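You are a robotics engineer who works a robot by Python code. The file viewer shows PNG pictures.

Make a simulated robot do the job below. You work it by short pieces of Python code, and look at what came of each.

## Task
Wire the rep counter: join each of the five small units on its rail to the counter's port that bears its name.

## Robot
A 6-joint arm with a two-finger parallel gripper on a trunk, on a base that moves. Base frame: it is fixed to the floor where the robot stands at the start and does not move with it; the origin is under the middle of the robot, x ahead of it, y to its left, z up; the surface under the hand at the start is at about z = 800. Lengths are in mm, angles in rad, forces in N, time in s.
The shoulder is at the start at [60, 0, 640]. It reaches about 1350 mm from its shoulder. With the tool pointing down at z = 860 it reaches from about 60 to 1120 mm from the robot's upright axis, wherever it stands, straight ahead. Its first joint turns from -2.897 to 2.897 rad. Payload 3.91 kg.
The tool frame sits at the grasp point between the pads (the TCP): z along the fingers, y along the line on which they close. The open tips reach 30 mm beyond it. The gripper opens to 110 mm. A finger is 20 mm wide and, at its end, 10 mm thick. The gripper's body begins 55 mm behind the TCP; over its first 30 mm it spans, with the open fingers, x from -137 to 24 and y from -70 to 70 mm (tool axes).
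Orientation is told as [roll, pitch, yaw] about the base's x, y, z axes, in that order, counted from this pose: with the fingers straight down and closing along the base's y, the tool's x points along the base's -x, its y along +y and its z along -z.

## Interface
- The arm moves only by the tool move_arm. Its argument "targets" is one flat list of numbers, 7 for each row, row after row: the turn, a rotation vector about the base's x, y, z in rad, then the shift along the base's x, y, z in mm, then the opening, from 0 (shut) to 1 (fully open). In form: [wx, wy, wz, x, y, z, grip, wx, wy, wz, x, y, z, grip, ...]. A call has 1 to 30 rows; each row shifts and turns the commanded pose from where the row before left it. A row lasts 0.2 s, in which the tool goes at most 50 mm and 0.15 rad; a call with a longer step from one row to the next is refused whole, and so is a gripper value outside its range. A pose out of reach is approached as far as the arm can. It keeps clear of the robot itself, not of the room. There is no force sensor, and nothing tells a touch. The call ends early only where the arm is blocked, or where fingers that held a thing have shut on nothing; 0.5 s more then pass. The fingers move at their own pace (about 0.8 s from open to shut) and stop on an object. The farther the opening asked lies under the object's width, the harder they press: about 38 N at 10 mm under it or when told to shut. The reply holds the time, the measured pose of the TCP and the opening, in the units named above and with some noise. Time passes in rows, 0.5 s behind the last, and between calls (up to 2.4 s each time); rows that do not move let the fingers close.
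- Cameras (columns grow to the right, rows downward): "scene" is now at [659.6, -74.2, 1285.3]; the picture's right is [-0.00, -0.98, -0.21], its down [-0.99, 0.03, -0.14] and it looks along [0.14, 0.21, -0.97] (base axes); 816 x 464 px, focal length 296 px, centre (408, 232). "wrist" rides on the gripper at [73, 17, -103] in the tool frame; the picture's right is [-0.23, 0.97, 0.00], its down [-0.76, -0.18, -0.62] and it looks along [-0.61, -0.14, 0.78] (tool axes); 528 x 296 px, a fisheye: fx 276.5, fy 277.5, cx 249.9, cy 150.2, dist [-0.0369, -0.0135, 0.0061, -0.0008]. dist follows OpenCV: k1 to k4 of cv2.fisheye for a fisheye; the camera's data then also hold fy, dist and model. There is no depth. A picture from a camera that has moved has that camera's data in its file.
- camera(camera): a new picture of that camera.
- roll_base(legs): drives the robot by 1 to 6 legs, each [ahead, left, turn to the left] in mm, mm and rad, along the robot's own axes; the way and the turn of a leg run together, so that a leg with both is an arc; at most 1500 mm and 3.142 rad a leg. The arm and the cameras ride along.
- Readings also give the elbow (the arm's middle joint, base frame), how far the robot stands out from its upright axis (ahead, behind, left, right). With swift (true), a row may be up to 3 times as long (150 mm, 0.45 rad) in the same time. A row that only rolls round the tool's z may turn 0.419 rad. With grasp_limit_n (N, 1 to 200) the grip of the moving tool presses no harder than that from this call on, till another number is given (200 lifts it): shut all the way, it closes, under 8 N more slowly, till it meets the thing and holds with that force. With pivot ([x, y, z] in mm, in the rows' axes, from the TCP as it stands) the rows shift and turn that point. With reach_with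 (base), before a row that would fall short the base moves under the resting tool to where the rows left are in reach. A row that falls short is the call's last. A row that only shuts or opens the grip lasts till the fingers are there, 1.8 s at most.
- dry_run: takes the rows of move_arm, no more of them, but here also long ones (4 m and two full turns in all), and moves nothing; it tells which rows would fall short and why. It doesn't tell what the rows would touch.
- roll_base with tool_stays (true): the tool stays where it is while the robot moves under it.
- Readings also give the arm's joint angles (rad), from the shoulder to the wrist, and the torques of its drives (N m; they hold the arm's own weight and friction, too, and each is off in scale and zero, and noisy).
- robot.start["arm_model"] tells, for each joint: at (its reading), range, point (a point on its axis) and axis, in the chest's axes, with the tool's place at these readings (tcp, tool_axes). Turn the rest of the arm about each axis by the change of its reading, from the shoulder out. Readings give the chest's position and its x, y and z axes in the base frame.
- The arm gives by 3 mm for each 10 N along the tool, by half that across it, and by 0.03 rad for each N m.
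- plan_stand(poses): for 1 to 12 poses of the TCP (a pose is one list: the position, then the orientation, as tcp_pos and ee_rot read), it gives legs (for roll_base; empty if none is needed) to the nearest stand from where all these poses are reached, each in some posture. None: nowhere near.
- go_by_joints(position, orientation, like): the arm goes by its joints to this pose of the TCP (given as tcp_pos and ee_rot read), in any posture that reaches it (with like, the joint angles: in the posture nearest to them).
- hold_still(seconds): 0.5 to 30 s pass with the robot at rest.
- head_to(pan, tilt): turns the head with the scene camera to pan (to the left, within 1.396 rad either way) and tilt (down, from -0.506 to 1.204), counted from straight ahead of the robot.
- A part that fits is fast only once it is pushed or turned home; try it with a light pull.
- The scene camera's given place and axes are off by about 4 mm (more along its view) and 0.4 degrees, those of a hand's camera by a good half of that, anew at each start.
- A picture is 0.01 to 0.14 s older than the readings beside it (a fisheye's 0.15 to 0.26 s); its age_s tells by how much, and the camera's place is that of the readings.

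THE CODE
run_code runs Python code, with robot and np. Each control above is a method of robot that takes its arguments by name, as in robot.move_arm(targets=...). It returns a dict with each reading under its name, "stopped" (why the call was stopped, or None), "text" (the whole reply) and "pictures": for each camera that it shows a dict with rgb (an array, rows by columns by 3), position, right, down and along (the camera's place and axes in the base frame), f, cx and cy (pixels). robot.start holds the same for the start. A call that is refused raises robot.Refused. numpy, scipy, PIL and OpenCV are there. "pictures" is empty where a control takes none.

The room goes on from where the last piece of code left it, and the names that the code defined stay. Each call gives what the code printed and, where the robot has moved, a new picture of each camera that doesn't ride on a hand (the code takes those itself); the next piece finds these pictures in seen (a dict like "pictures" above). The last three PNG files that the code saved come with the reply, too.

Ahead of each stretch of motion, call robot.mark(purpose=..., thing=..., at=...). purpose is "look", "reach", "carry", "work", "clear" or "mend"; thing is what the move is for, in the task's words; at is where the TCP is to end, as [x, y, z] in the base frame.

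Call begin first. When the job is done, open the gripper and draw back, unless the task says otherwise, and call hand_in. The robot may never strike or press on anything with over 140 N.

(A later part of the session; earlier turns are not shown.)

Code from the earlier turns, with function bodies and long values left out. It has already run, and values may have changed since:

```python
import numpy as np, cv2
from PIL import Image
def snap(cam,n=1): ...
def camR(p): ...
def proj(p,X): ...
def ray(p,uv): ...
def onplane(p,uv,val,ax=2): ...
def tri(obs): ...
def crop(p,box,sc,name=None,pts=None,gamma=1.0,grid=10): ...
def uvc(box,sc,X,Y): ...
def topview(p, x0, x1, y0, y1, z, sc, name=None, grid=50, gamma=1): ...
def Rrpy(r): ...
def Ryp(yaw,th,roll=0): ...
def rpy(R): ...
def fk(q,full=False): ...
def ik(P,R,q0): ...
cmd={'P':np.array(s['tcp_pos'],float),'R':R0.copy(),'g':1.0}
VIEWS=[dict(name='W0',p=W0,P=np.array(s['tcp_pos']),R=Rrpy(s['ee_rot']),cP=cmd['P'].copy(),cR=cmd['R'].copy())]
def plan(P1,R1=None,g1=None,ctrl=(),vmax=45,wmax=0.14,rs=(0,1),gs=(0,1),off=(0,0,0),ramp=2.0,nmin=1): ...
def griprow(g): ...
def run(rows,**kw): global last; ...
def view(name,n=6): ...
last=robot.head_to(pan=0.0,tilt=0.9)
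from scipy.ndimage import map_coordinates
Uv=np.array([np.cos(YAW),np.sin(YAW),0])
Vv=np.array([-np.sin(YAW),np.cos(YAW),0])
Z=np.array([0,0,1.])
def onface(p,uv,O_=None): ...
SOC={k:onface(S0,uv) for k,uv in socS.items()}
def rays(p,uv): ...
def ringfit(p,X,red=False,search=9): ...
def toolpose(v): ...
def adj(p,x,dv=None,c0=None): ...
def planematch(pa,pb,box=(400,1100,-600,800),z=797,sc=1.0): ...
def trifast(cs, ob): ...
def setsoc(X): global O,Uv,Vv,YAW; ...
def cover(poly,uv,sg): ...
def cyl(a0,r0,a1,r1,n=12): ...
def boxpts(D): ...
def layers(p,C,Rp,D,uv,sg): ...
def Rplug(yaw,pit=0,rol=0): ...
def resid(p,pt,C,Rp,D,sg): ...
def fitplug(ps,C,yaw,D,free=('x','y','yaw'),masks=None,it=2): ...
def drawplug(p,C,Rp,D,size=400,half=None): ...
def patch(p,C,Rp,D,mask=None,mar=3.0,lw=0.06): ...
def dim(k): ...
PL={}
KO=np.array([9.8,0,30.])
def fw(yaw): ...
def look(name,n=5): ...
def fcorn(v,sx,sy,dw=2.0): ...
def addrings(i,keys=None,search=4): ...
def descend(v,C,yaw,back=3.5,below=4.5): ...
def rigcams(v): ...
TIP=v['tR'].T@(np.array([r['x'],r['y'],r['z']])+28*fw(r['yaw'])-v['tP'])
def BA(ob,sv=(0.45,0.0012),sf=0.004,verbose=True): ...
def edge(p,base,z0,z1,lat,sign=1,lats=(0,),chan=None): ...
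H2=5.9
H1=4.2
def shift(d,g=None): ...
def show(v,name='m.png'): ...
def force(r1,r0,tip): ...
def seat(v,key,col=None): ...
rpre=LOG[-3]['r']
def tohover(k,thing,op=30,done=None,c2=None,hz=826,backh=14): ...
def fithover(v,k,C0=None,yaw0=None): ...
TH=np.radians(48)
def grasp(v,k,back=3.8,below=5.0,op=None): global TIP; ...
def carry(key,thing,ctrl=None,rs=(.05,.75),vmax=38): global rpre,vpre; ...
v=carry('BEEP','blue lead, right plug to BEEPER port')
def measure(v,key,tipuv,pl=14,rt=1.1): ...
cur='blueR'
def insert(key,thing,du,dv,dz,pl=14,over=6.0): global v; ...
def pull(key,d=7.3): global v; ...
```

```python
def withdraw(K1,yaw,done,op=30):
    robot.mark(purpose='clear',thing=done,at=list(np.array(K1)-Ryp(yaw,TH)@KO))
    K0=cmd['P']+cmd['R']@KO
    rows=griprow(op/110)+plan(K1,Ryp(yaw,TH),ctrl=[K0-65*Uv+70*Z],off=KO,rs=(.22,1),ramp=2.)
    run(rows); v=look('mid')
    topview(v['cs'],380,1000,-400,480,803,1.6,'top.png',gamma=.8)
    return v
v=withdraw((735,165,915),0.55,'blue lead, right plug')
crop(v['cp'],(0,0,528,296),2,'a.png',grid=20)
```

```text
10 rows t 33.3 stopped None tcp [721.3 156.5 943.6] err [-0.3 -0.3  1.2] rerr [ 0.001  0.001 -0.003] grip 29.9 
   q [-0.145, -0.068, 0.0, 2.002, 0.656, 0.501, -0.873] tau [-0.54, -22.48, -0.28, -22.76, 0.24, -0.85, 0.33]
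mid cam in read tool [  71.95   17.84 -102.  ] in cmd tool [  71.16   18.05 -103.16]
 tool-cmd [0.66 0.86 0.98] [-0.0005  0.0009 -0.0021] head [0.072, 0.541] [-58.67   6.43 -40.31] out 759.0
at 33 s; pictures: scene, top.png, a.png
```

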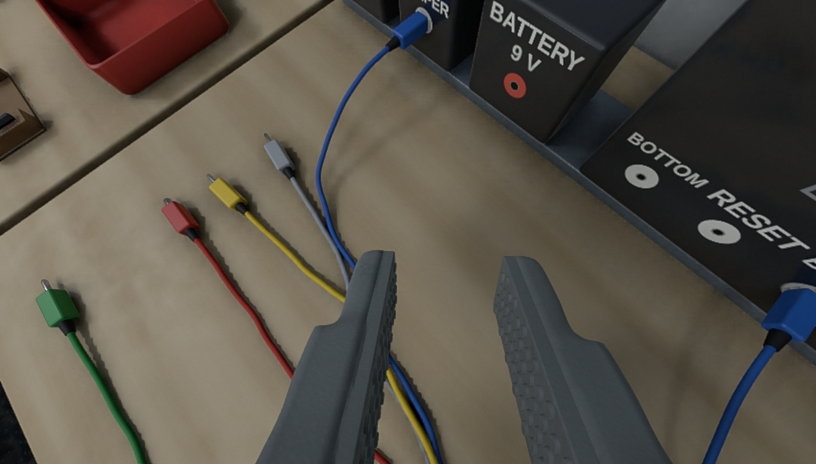

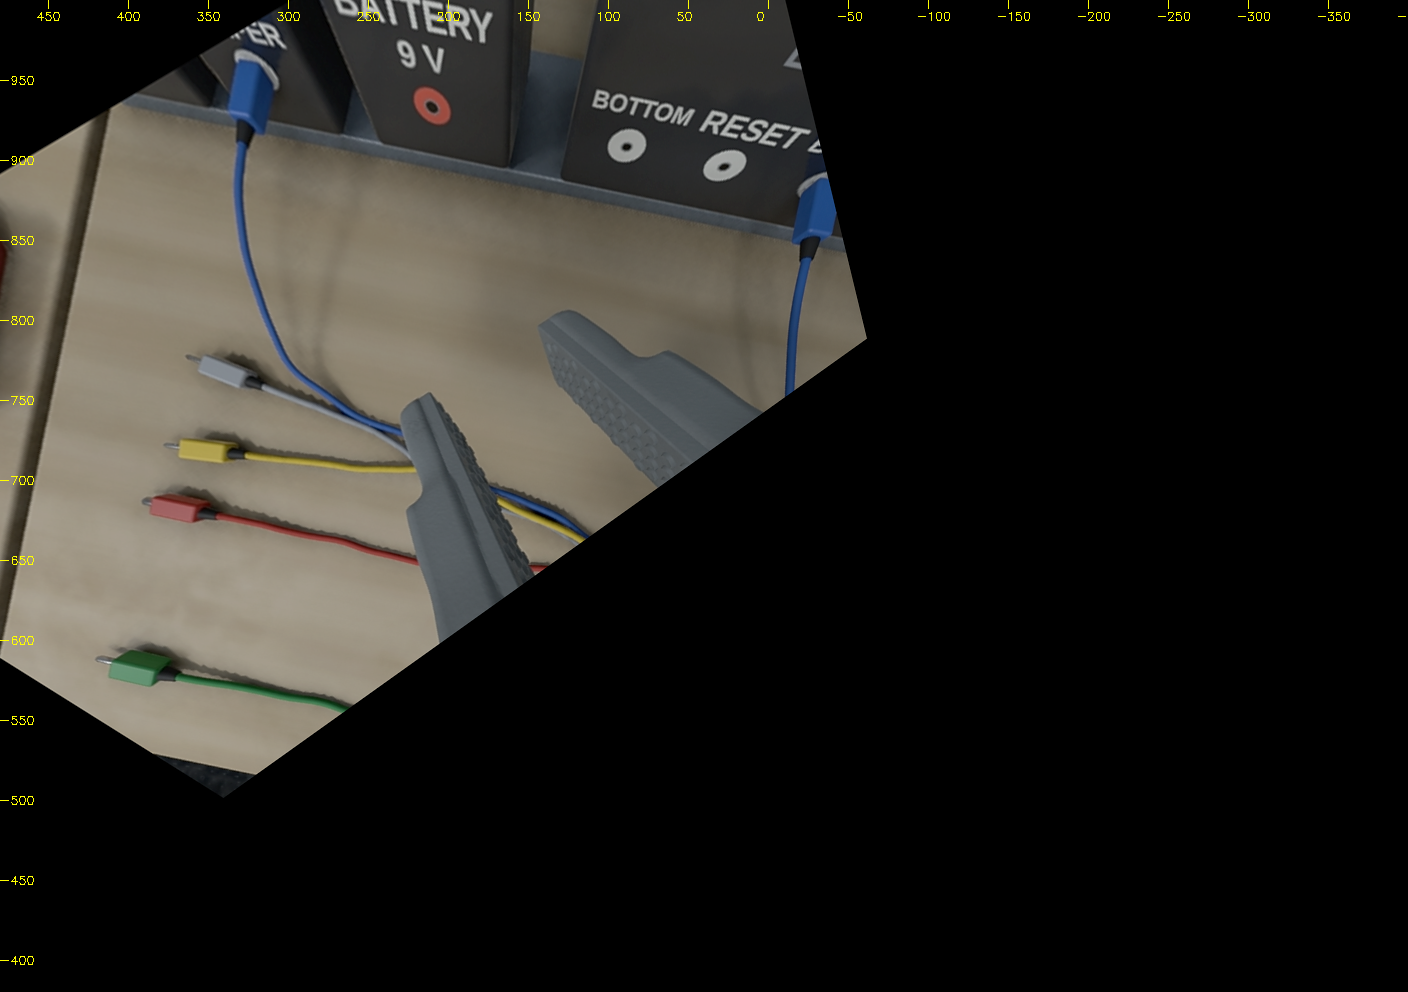

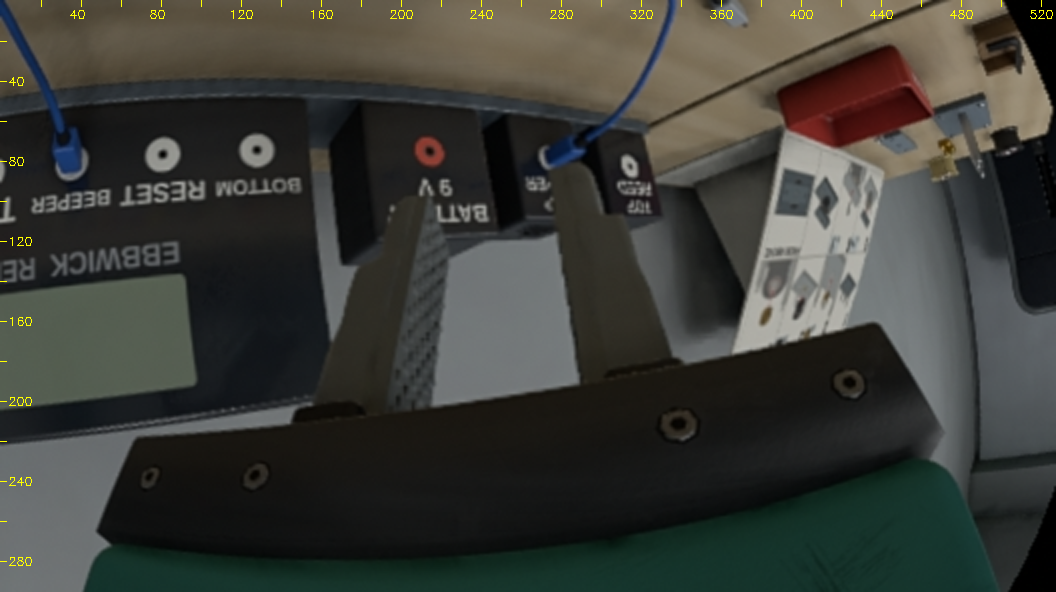

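```python
def hover(k,thing,op=None,hz=826,backh=14):
    global cur
    cur=k; C,yaw=PL[k]; Kh=C-backh*fw(yaw); Kh[2]=hz
    robot.mark(purpose='reach',thing=thing,at=list(C-3.5*fw(yaw)-[0,0,4.5]-Ryp(yaw,TH)@KO))
    run(plan(Kh,Ryp(yaw,TH),op,ctrl=[Kh-25*fw(yaw)+70*Z],off=KO,rs=(0,.88),ramp=2.))
    return look('h_'+k)
for k in ('greyL','yelL','redL','greenL'):
    r=fitplug([v['cs']],np.r_[PL[k][0][:2],804.3],PL[k][1],dim(k)); print(k,PL[k],[round(float(r[a_]),3) for a_ in ('x','y','z','yaw','rms')]); PL[k]=(np.array([r['x'],r['y'],r['z']]),r['yaw'])
addrings(len(VIEWS)-1,['uTOP','uBAT','BOT','RES'])
v=hover('greyL','grey lead, left plug'); fithover(v,'greyL')
```

```text
greyL (array([766.00613463, 336.38979547, 803.53817685]), np.float64(1.204372560603411)) [766.626, 336.216, 804.3, 1.188, 1.462]
yelL (array([718.10821937, 347.54027279, 805.273499  ]), np.float64(1.4425750489543079)) [718.552, 347.959, 804.3, 1.445, 2.363]
redL (array([682.60052426, 365.31328165, 805.71543512]), np.float64(1.3715334841049427)) [682.849, 365.504, 804.3, 1.37, 2.677]
greenL (array([583.75883478, 390.23019363, 806.32784156]), np.float64(1.3465317700532005)) [583.715, 390.144, 804.3, 1.34, 2.637]
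15 p uTOP [314.44  82.69] [ 3.  -0.1] 9.21 2.08 0.07 0.89
15 p uBAT [214.32  75.21] [2.5 0. ] 9.18 3.12 0.03 0.88
15 p BOT [127.98  74.66] [2.5 0.2] 9.16 2.36 0.03 0.89
15 p RES [80.94 76.82] [2.9 0.3] 9.15 2.37 0.03 0.9
15 s uBAT [514.1   85.33] [ 0.4 -0.4] 9.24 3.32 0.05 0.87
15 s BOT [640.68 176.18] [ 0.4 -0.4] 9.25 2.49 0.05 0.88
15 s RES [717.81 231.44] [ 0.4 -0.4] 9.21 2.52 0.06 0.87
7 rows t 35.3 stopped None tcp [756.5 310.  853.7] err [1.  1.4 0.3] rerr [-0.003  0.003 -0.001] grip 29.9 
   q [-0.26, 0.183, 0.0, 1.883, 1.007, 0.78, -1.573] tau [-1.47, -36.3, -0.64, -21.49, 0.69, -0.11, 0.34]
h_greyL cam in read tool [  72.36   18.11 -102.62] in cmd tool [  70.58   17.84 -101.91]
 tool-cmd [0.59 2.27 0.49] [-0.0024 -0.0006 -0.001 ] head [0.072, 0.541] [-59.23   6.54 -39.71] out 798.0
greyL was [766.6 336.2 804.3] 1.188 now [767.17 335.89 804.35] 1.192 rms 2.03
at 35 s; pictures: scene, m.png
```

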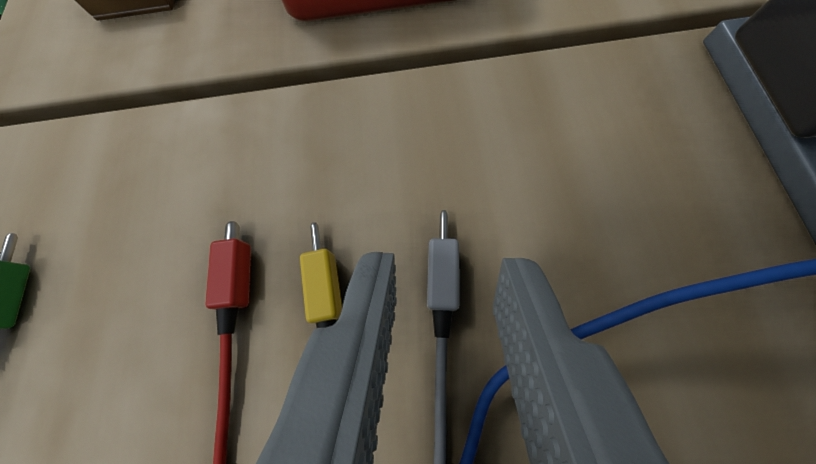

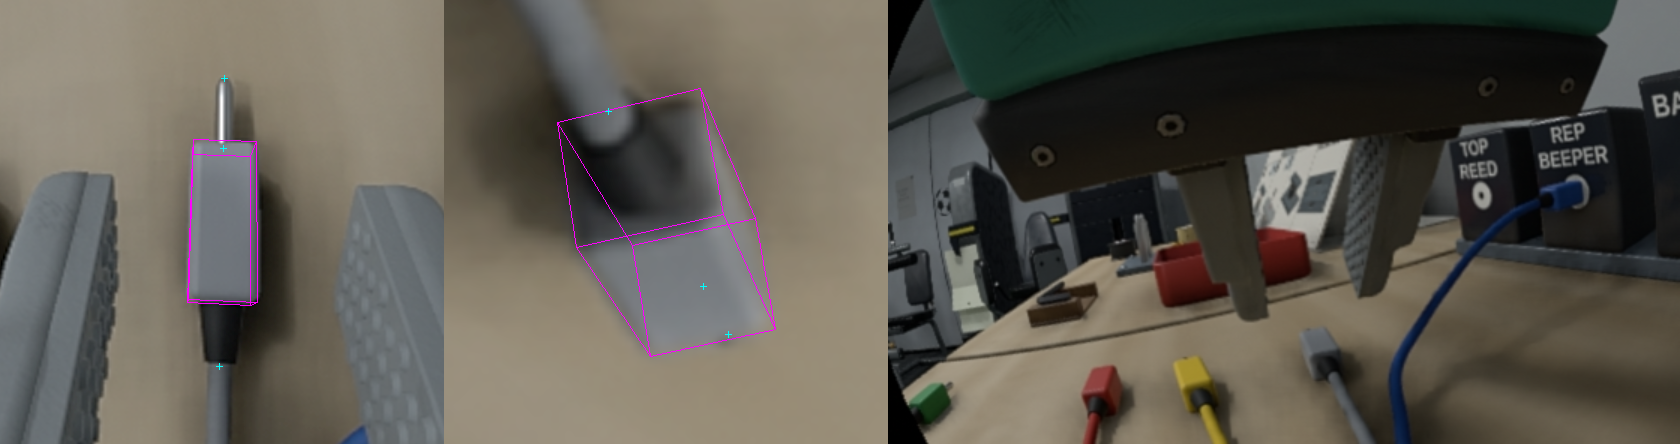

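```python
EM=np.array([-0.8,0.7,0.0])
grasp(v,'greyL',op=26/110)
T0=cmd['P']+cmd['R']@TIP
v=carry('BOT','grey lead, left plug to BOTTOM port',ctrl=[T0+[0,0,105],SOC['BOT']-96*Uv+[0,0,20]],rs=(.05,.8))
```

```text
K cmd [765.87 330.87 798.96]
6 rows t 37.0 stopped None tcp [758.9 317.4 827.1] err [-1.2  1.2  0.8] rerr [-0.001  0.005  0.003] grip 10.7 
   q [-0.267, 0.213, 0.0, 1.897, 1.044, 0.757, -1.623] tau [-1.13, -37.19, -0.47, -20.03, 0.62, 0.23, 0.25]
16 rows t 40.6 stopped None tcp [820.1 114.6 866.5] err [-1.5  1.1 -0.2] rerr [ 0.001 -0.001  0.   ] grip 10.7 
   q [-0.232, 0.124, 0.0, 1.934, -0.857, 0.428, 1.114] tau [-0.62, -33.41, -0.34, -22.19, -0.54, -0.68, 0.26]
p_BOT cam in read tool [  72.91   16.5  -101.94] in cmd tool [  74.28   17.2  -102.95]
 tool-cmd [-0.92 -0.09 -1.37] [ 0.0005  0.0001 -0.0006] head [0.072, 0.541] [-60.88   7.2  -40.52] out 852.0
at 41 s; pictures: scene, m.png
```

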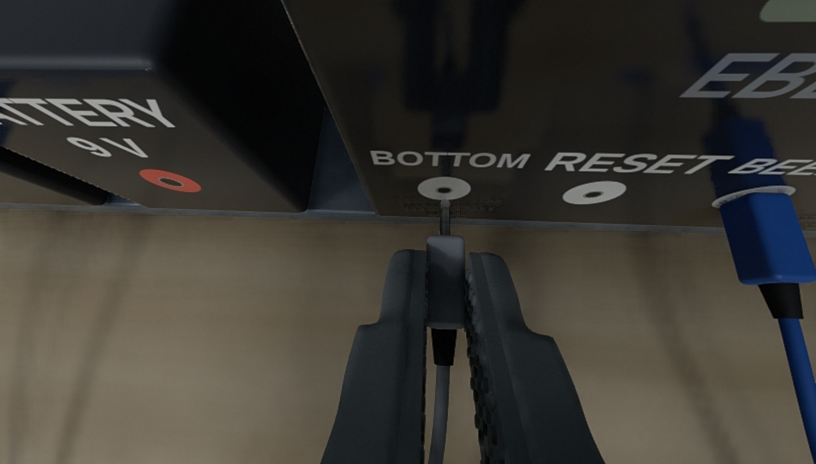

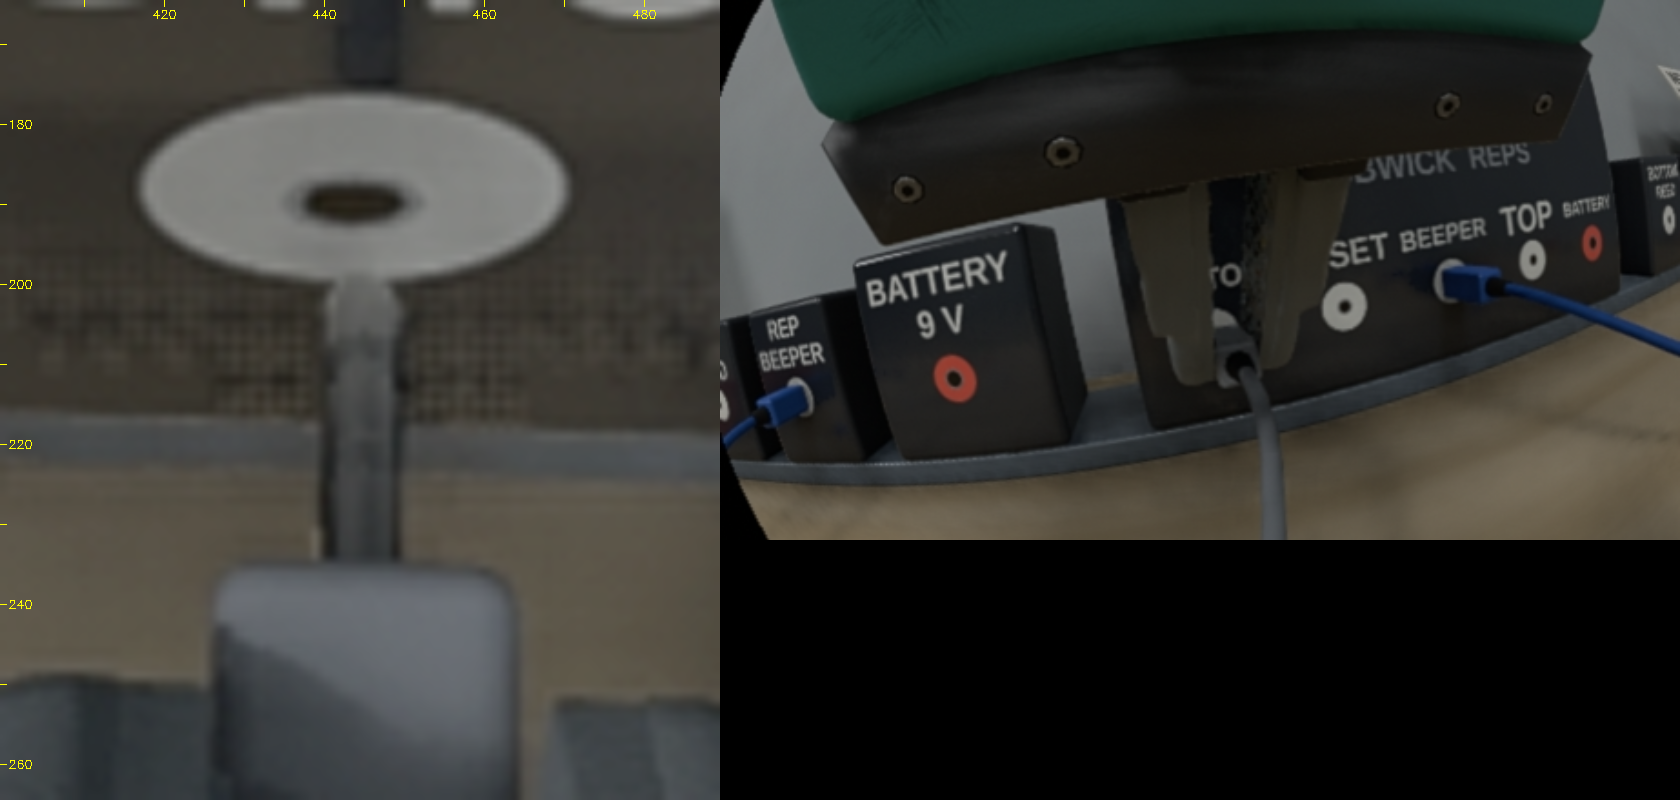

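```python
m=measure(v,'BOT',(445.0,198.0))
addrings(len(VIEWS)-1,['uBAT','BOT','RES','TOP','BAT','uBOT'])
```

```text
ring [443.5 189. ] rel 0.12 shift [0.04 0.51 0.  ] wrist lat -0.30 z3 -1.14 (48) front -0.61 (47) rear -0.86 (40) [('uBAT', array([-0.6 , -1.45])), ('RES', array([-0.44, -1.57]))]
gap 3.64 lateral -0.51 dz -0.48 pitch 0.009
17 p uBAT [398.46  87.77] [-0.6 -1.5] 9.13 3.35 0.03 0.86
17 p RES [183.8  127.37] [-0.4 -1.6] 9.11 2.47 0.04 0.88
17 p TOP [ 80.28 153.07] [-0.4 -1.5] 9.14 2.35 0.03 0.88
17 p BAT [ 47.53 162.23] [-0.4 -1.6] 9.13 3.03 0.04 0.87
17 p uBOT [  5.33 175.08] [-1.1  0.1] 9.32 2.15 0.06 0.9
17 s uBAT [171.22 181.23] [ 0.  -0.1] 9.14 3.27 0.1 0.86
17 s RES [592.47 193.32] [ 0.8 -0.2] 9.18 2.42 0.09 0.87
at 41 s; pictures: m.png
```

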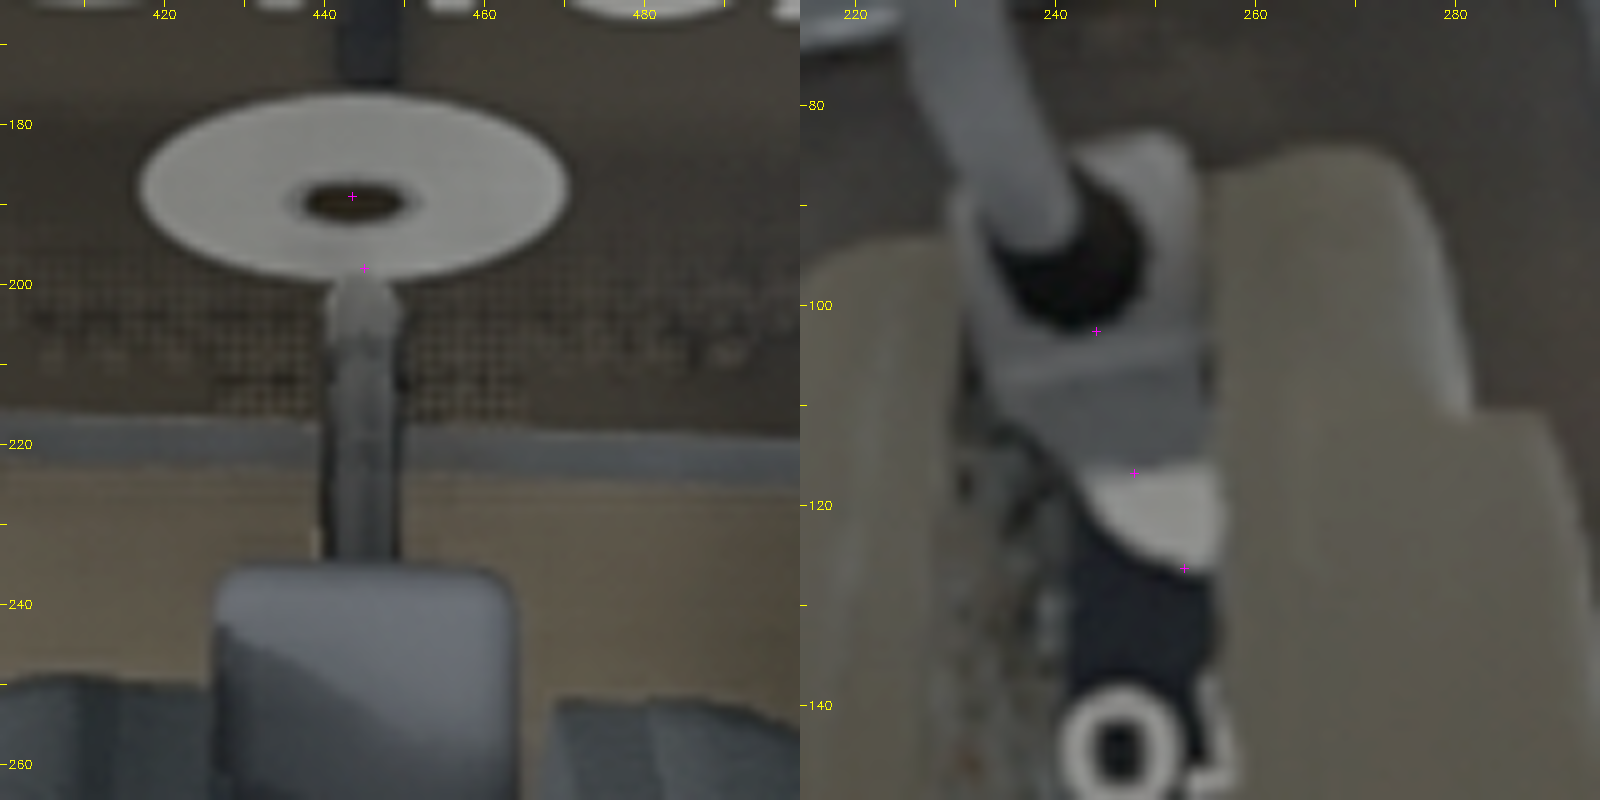

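```python
def seat(v,key,col=None):
    global SEAT
    sc=v['cs']; S=SOC[key]; red='BAT' in key; I=sc['f32'][:,:,0]-sc['f32'][:,:,1] if red else sc['f32'].mean(2)
    L,Zs=np.meshgrid(np.r_[np.arange(-11,-6.9,.2),np.arange(7,11.1,.2)],np.arange(-12,12.1,.5)); T=(np.hypot(L,Zs)<9).ravel().astype(float); best=(-1,)
    for du in np.arange(-2.5,2.51,.1):
        for dv in np.arange(-2,2.01,.2):
            uv=proj(sc,S+du*Uv+(L.ravel()+dv)[:,None]*Vv+Zs.ravel()[:,None]*Z); c=np.corrcoef(T,map_coordinates(I,uv[:,::-1].T,order=1))[0,1]
            if c>best[0]: best=(c,du,dv)
    Sc=S+best[1]*Uv+best[2]*Vv; us=np.arange(-36,-24,.02); pr=0
    for l in (-1.5,0,1.5):
        uv=proj(sc,Sc+us[:,None]*Uv+l*Vv+[0,0,4.5]); pr=pr+map_coordinates(sc['f32'].max(2),uv[:,::-1].T,order=3)
    SEAT=-us[np.gradient(pr).argmax()]
    print('ring cc %.2f at'%best[0],proj(sc,Sc)[0].round(1),' rear of body to ring: %.2f'%SEAT)
if insert('BOT','grey lead, left plug into BOTTOM port',-3.75,-0.5,-0.2) and 27.4<SEAT<28.5: pull('BOT',7.4)
```

```text
4 rows t 41.7 stopped None tcp [829.5 113.1 866.7] err [-1.2  1.  -0.2] rerr [ 0.001  0.003 -0.002] grip 10.7 
   q [-0.227, 0.136, 0.0, 1.916, -0.838, 0.429, 1.091] tau [0.2, -35.14, -0.16, -24.17, -0.92, -1.08, 0.25]
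entry force [ 2.6 -0.1  2.2]
5 rows t 42.7 stopped None tcp [839.7 109.9 867.9] err [-5.2  0.7  1. ] rerr [ 0.002  0.012 -0.003] grip 10.7 
   q [-0.22, 0.155, 0.0, 1.894, -0.806, 0.433, 1.054] tau [3.63, -34.28, -0.7, -29.95, -1.79, -2.31, 0.29]
s_BOT cam in read tool [  74.76   18.02 -102.51] in cmd tool [  76.31   18.   -107.89]
 tool-cmd [-5.97  1.4  -0.86] [ 0.0018  0.0104 -0.0034] head [0.072, 0.541] [-60.3    6.84 -39.99] out 871.0
moved u,v,z [18.51  0.94  0.71] cmd [23.75  0.5   0.2 ]
ring cc 0.87 at [444.6 238.5]  rear of body to ring: 27.92
force [15.4 -0.1  4.2]
3 rows t 43.5 stopped None tcp [839.4 109.9 867.5] err [ 1.7 -0.8  0.6] rerr [ 0.002 -0.001  0.   ] grip 10.7 
   q [-0.222, 0.15, 0.0, 1.901, -0.836, 0.424, 1.086] tau [0.1, -37.05, -0.57, -21.45, -0.6, -0.19, 0.26]
t_BOT cam in read tool [  73.67   19.54 -101.99] in cmd tool [  72.     19.04 -101.01]
 tool-cmd [ 2.36  1.03 -0.74] [-0.0018 -0.0011 -0.0011] head [0.072, 0.541] [-59.18   5.29 -40.4 ] out 869.0
moved u,v,z [19.34  2.25  0.84] cmd [16.35  0.5   0.2 ]
ring cc 0.87 at [444.6 238.5]  rear of body to ring: 27.96
force [-4.1 -2.   2.3]
at 44 s; pictures: scene, m.png, t.png
```

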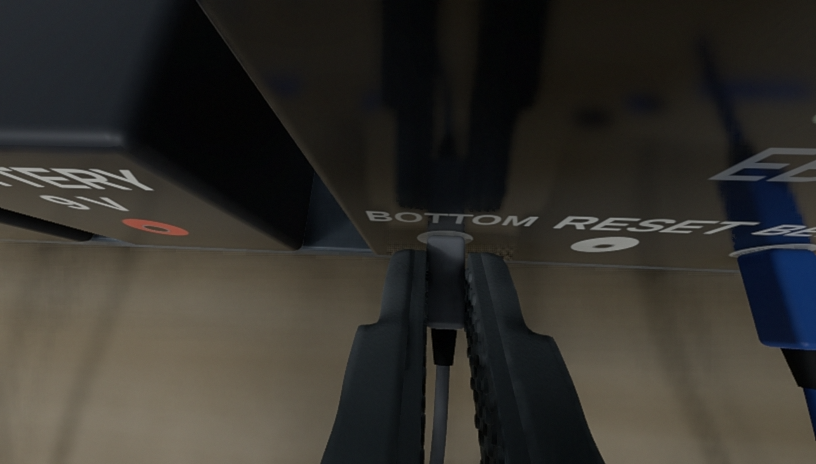

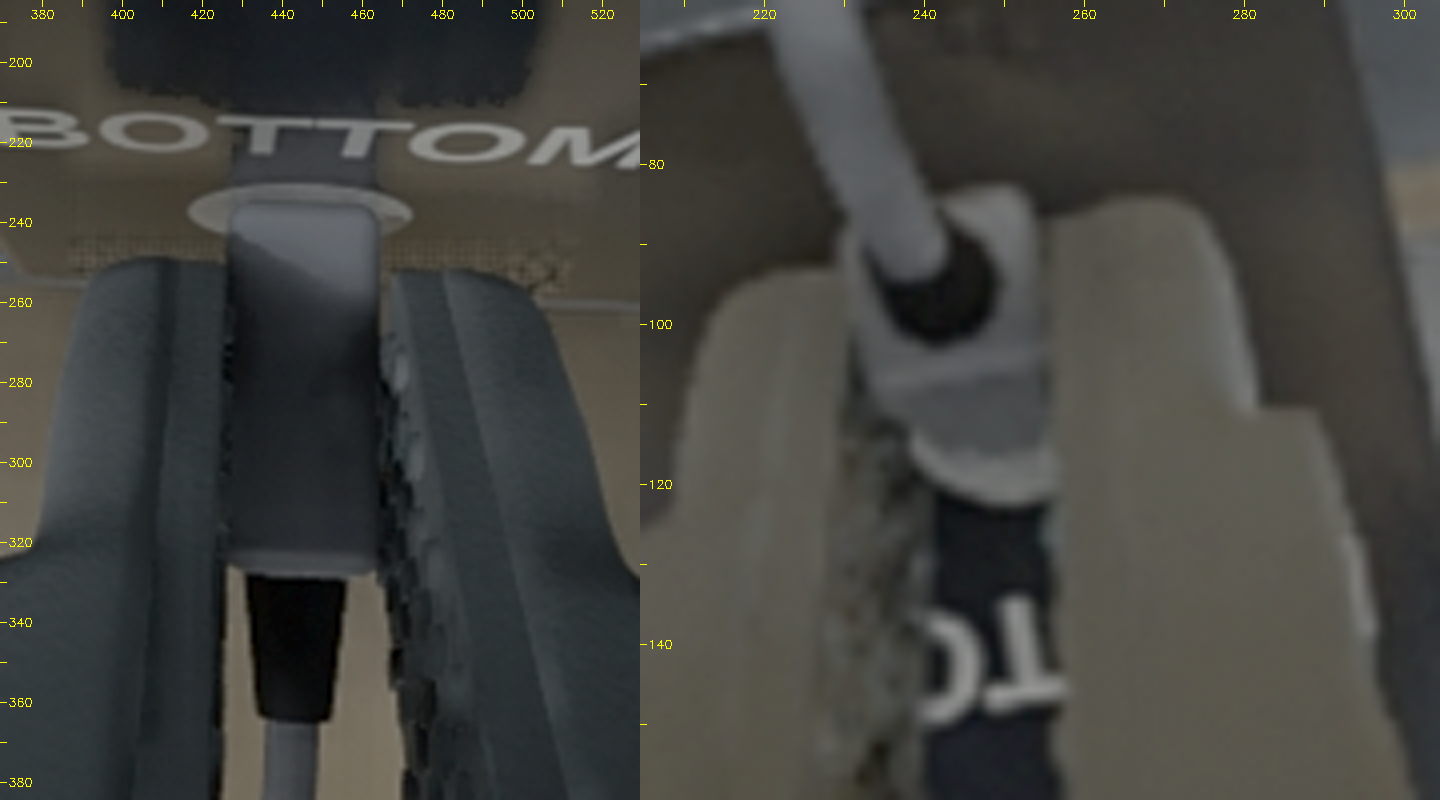

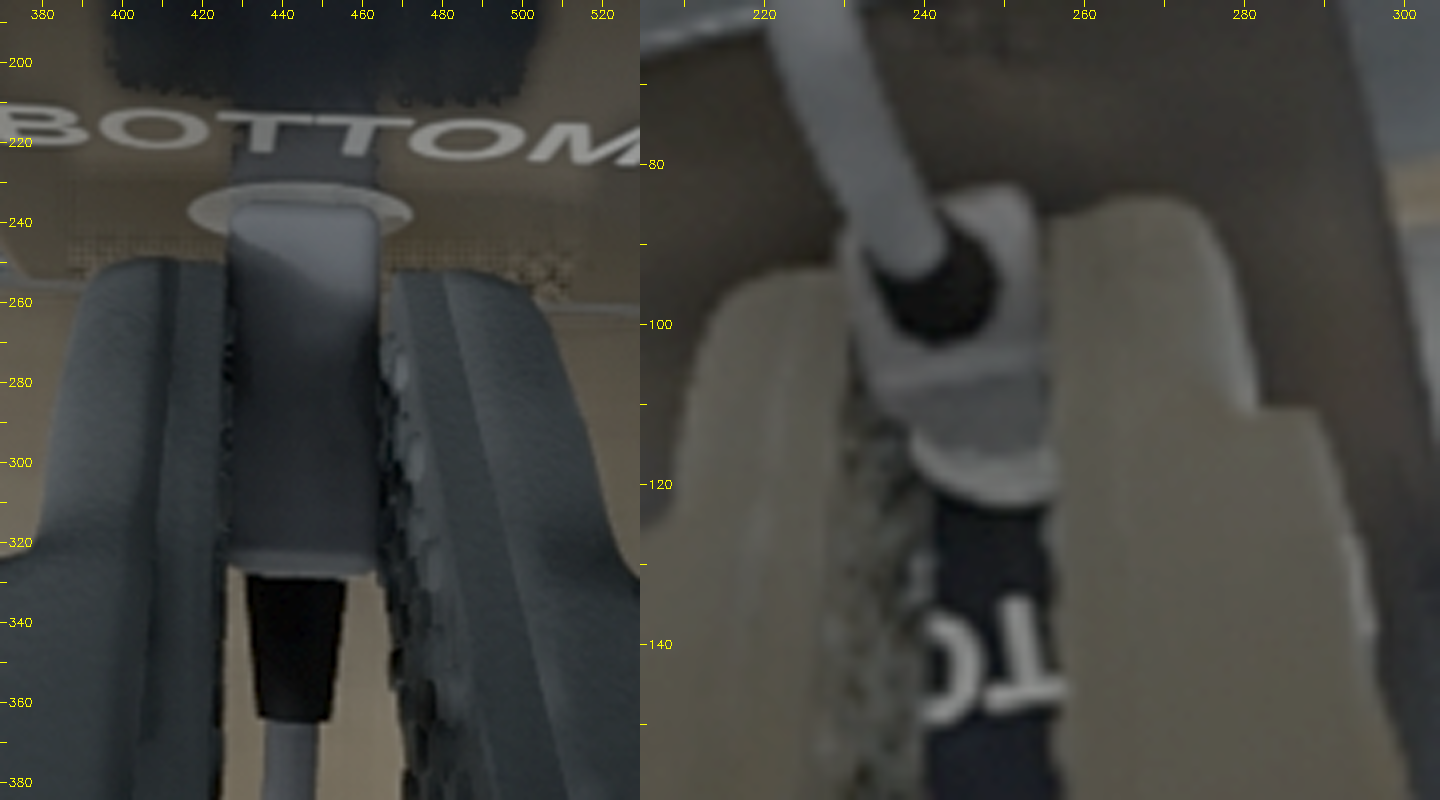

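```python
SOC['uBOT'][2]=844.8; SOC['uRES'][2]=844.7
v=withdraw((655,-105,915),-1.1,'grey lead, left plug')
def relocate(v,keys):
    for k in keys:
        r=fitplug([v['cs']],np.r_[PL[k][0][:2],804.3],PL[k][1],dim(k),it=3); print(k,PL[k][0].round(1),round(PL[k][1],3),[round(float(r[a_]),3) for a_ in ('x','y','z','yaw','rms')]); PL[k]=(np.array([r['x'],r['y'],r['z']]),r['yaw'])
crop(v['cp'],(0,0,528,296),2,'a.png',grid=20)
```

```text
11 rows t 46.5 stopped None tcp [646.9 -91.  942.5] err [-1.  -0.   0.1] rerr [ 0.005  0.002 -0.   ] grip 29.6 
   q [-0.087, -0.094, 0.0, 2.03, -0.916, 1.047, 1.607] tau [-0.99, -20.57, -0.52, -22.21, -1.17, -0.1, 0.27]
mid cam in read tool [  74.18   17.01 -101.47] in cmd tool [  73.76   16.17 -102.31]
 tool-cmd [-1.44 -0.58 -1.76] [ 0.0023  0.0025 -0.0024] head [0.072, 0.541] [-60.8    7.56 -41.19] out 693.0
at 47 s; pictures: scene, top.png, a.png
```

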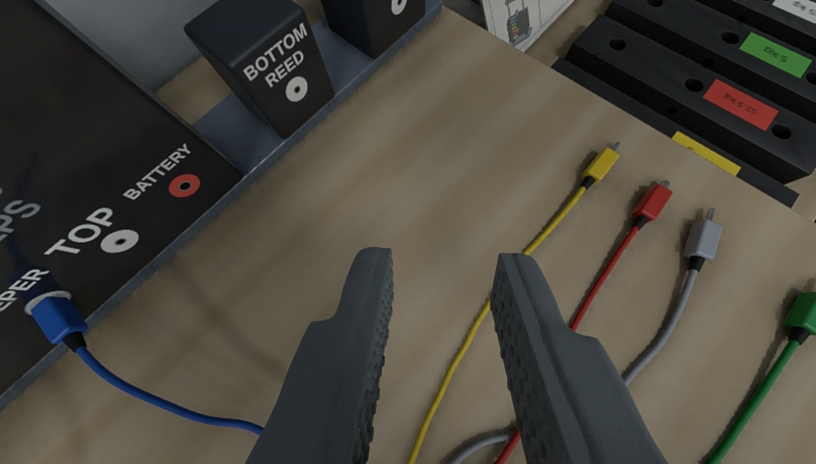

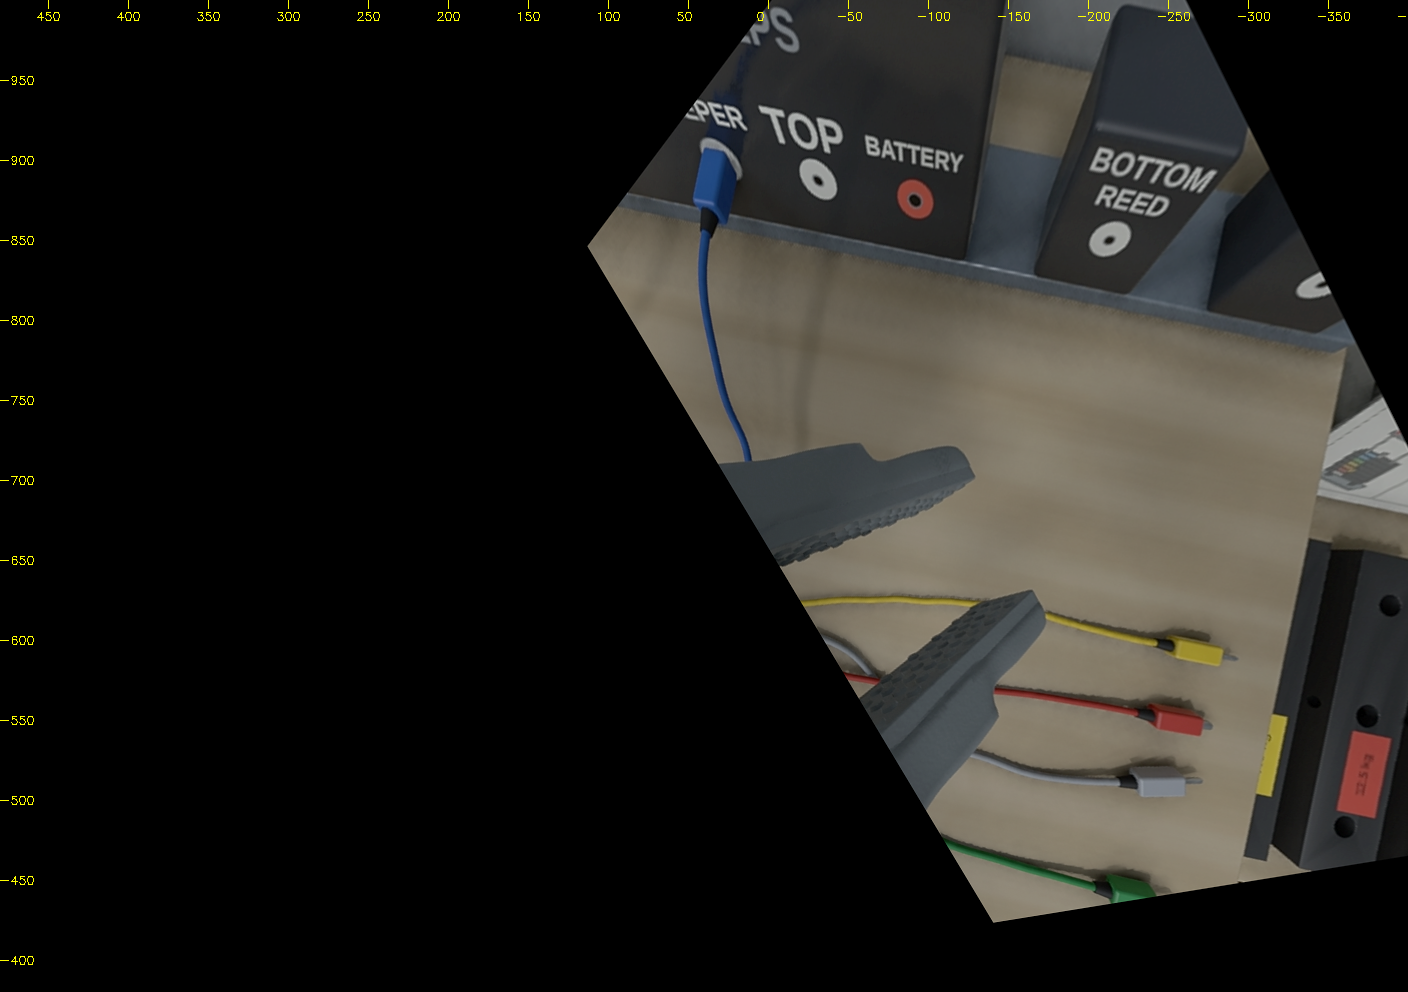

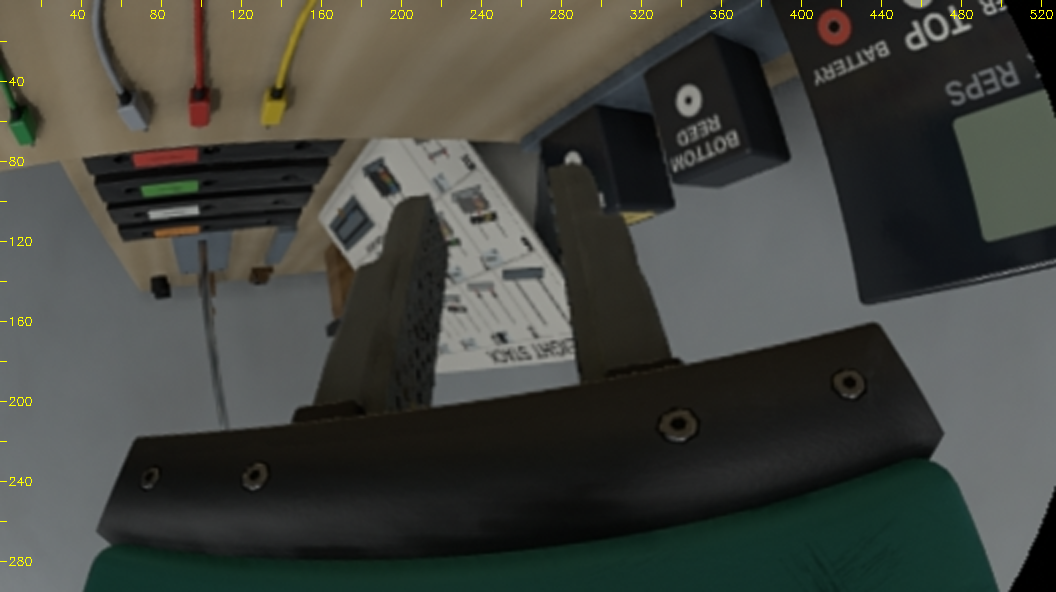

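```python
PL['greyR']=(np.array([513,-244,804.]),-1.56)
relocate(v,['yelR','redR','greyR']); addrings(len(VIEWS)-1,['TOP','BAT','uBOT'])
v=hover('yelR','yellow lead, right plug',op=26/110); fithover(v,'yelR')
```

```text
yelR [ 593.7 -263.   804. ] -1.748 [594.247, -263.592, 804.3, -1.762, 2.648]
redR [ 551.2 -249.8  804. ] -1.773 [551.537, -251.802, 804.3, -1.743, 2.517]
greyR [ 513. -244.  804.] -1.56 [512.878, -241.37, 804.3, -1.553, 1.6]
20 p BAT [416.66  13.02] [-3.6 -4.1] 9.26 3.23 0.03 0.89
20 s TOP [120.04 240.9 ] [-0.2 -0.8] 9.2 2.45 0.06 0.91
20 s BAT [184.54 185.42] [-0.  -0.9] 9.23 3.3 0.05 0.9
20 s uBOT [296.55  88.95] [ 0.1 -1.5] 9.27 2.45 0.05 0.91
7 rows t 49.0 stopped None tcp [ 599.6 -233.4  854.9] err [-0.3  1.   1.5] rerr [ 0.005 -0.002  0.001] grip 27.0 
   q [0.15, 0.049, 0.0, 2.049, -0.894, 1.25, 2.004] tau [-1.4, -27.69, -0.65, -19.93, -0.98, 0.5, 0.29]
h_yelR cam in read tool [  72.92   17.09 -102.35] in cmd tool [  71.91   16.54 -104.43]
 tool-cmd [-0.72  0.61  0.69] [ 0.0056 -0.0014  0.0003] head [0.072, 0.541] [-60.57   6.83 -39.01] out 692.0
yelR was [ 594.2 -263.6  804.3] -1.762 now [ 594.83 -263.52  804.04] -1.759 rms 4.16
at 49 s; pictures: scene, m.png
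```

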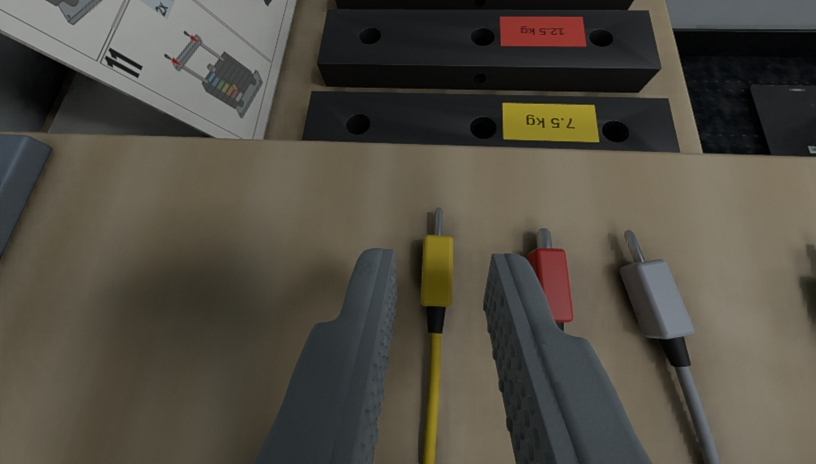

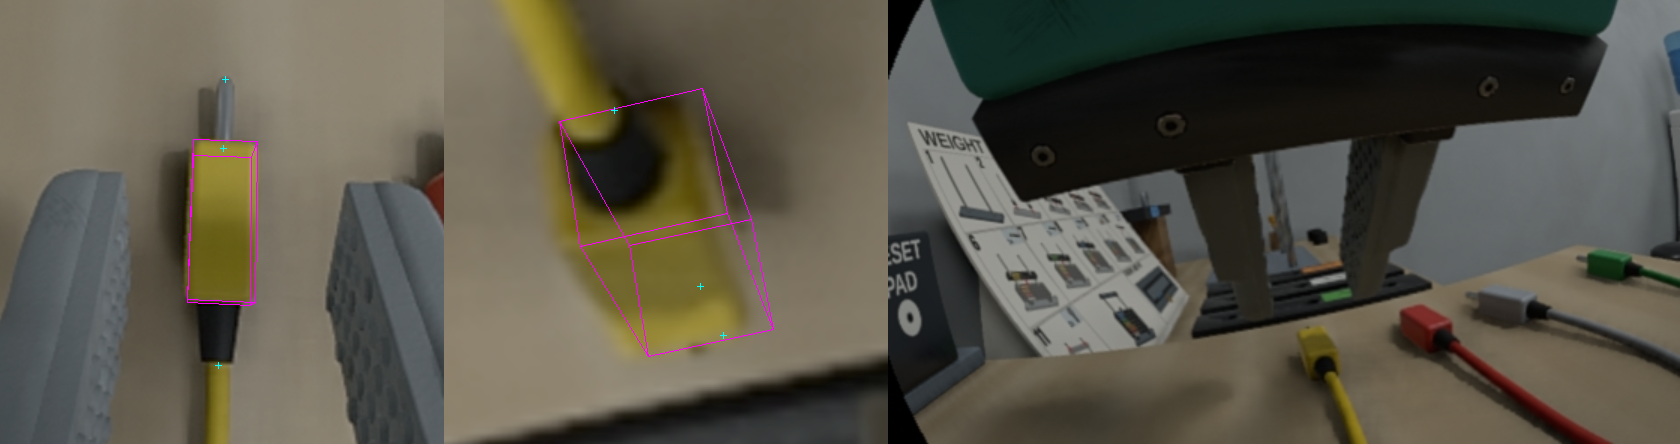

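```python
grasp(v,'yelR',back=3.3)
T0=cmd['P']+cmd['R']@TIP
v=carry('TOP','yellow lead, right plug to TOP port',ctrl=[T0+[0,0,80],SOC['TOP']-96*Uv+[0,0,10]],rs=(.05,.8))
```

```text
K cmd [ 596.2  -260.94  798.49]
6 rows t 50.7 stopped None tcp [ 599.4 -245.   827.4] err [0.3 0.5 1.6] rerr [ 0.002 -0.    -0.002] grip 10.7 
   q [0.168, 0.073, 0.0, 2.077, -0.915, 1.208, 2.037] tau [-0.74, -27.23, -0.33, -17.94, -0.78, 0.16, 0.32]
17 rows t 54.4 stopped None tcp [790.7 -33.4 867.8] err [-1.   0.2  0.7] rerr [-0.002 -0.001 -0.003] grip 10.7 
   q [0.003, 0.051, 0.0, 2.021, -0.579, 0.283, 0.698] tau [-1.3, -29.04, -0.33, -22.19, -0.27, -1.03, 0.24]
p_TOP cam in read tool [  73.78   18.11 -102.11] in cmd tool [  74.05   18.54 -103.2 ]
 tool-cmd [-0.87  0.59 -0.71] [-0.0046 -0.0008 -0.0053] head [0.072, 0.541] [-60.4    6.02 -39.99] out 822.0
at 54 s; pictures: scene, m.png
```

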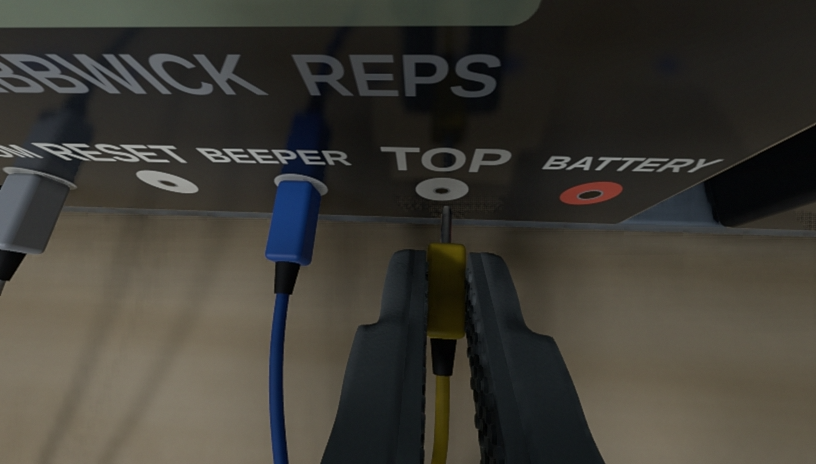

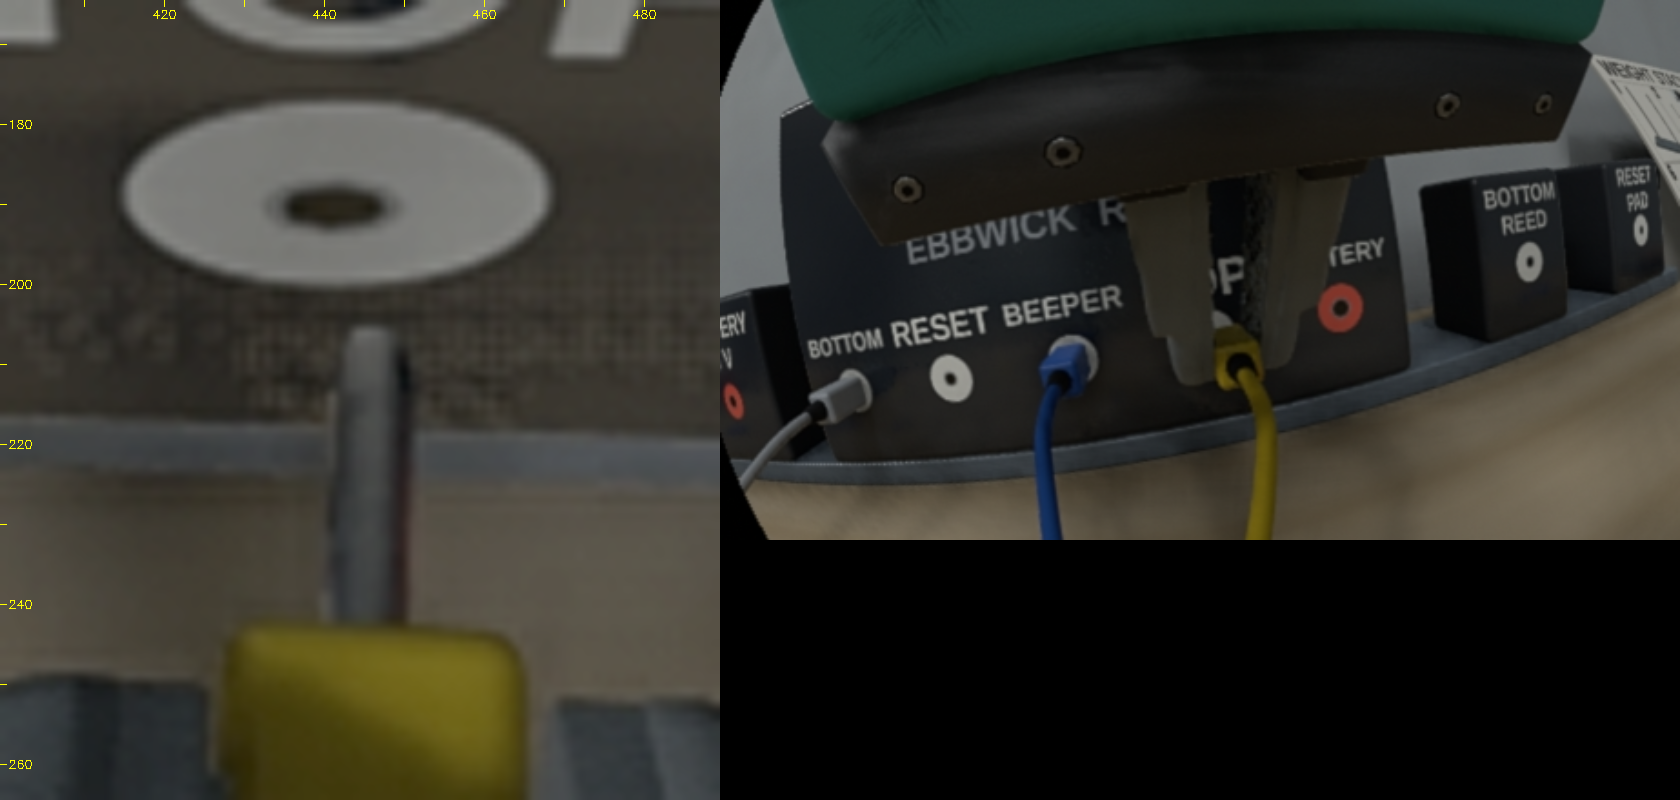

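```python
m=measure(v,'TOP',(446.1,205.2))
addrings(len(VIEWS)-1,['uBAT','RES','TOP','BAT','uBOT','uRES'])
```

```text
ring [441.4 189.6] rel 0.09 shift [0.11 0.52 0.  ] wrist lat 1.09 z3 -0.90 (50) front 0.38 (53) rear 0.08 (53) [('RES', array([ 0.96, -0.74])), ('BAT', array([ 1.44, -0.77]))]
gap 6.41 lateral -1.56 dz 0.55 pitch 0.011
22 p uBAT [520.02  75.31] [-0.3 -0.8] 9.1 2.87 0.05 0.87
22 p RES [400.43  87.85] [ 1.  -0.7] 9.11 2.46 0.04 0.9
22 p BAT [186.08 126.6 ] [ 1.4 -0.8] 9.08 3.32 0.05 0.86
22 p uBOT [ 82.08 151.88] [ 1.4 -0.6] 9.18 2.4 0.03 0.89
22 p uRES [ 20.84 169.38] [2.4 0. ] 9.25 2.18 0.06 0.88
22 s TOP [441.41 189.64] [ 0.5 -0. ] 9.12 2.55 0.09 0.87
22 s BAT [589.45 193.71] [ 0.8 -0.1] 9.11 3.33 0.09 0.86
at 54 s; pictures: m.png
```

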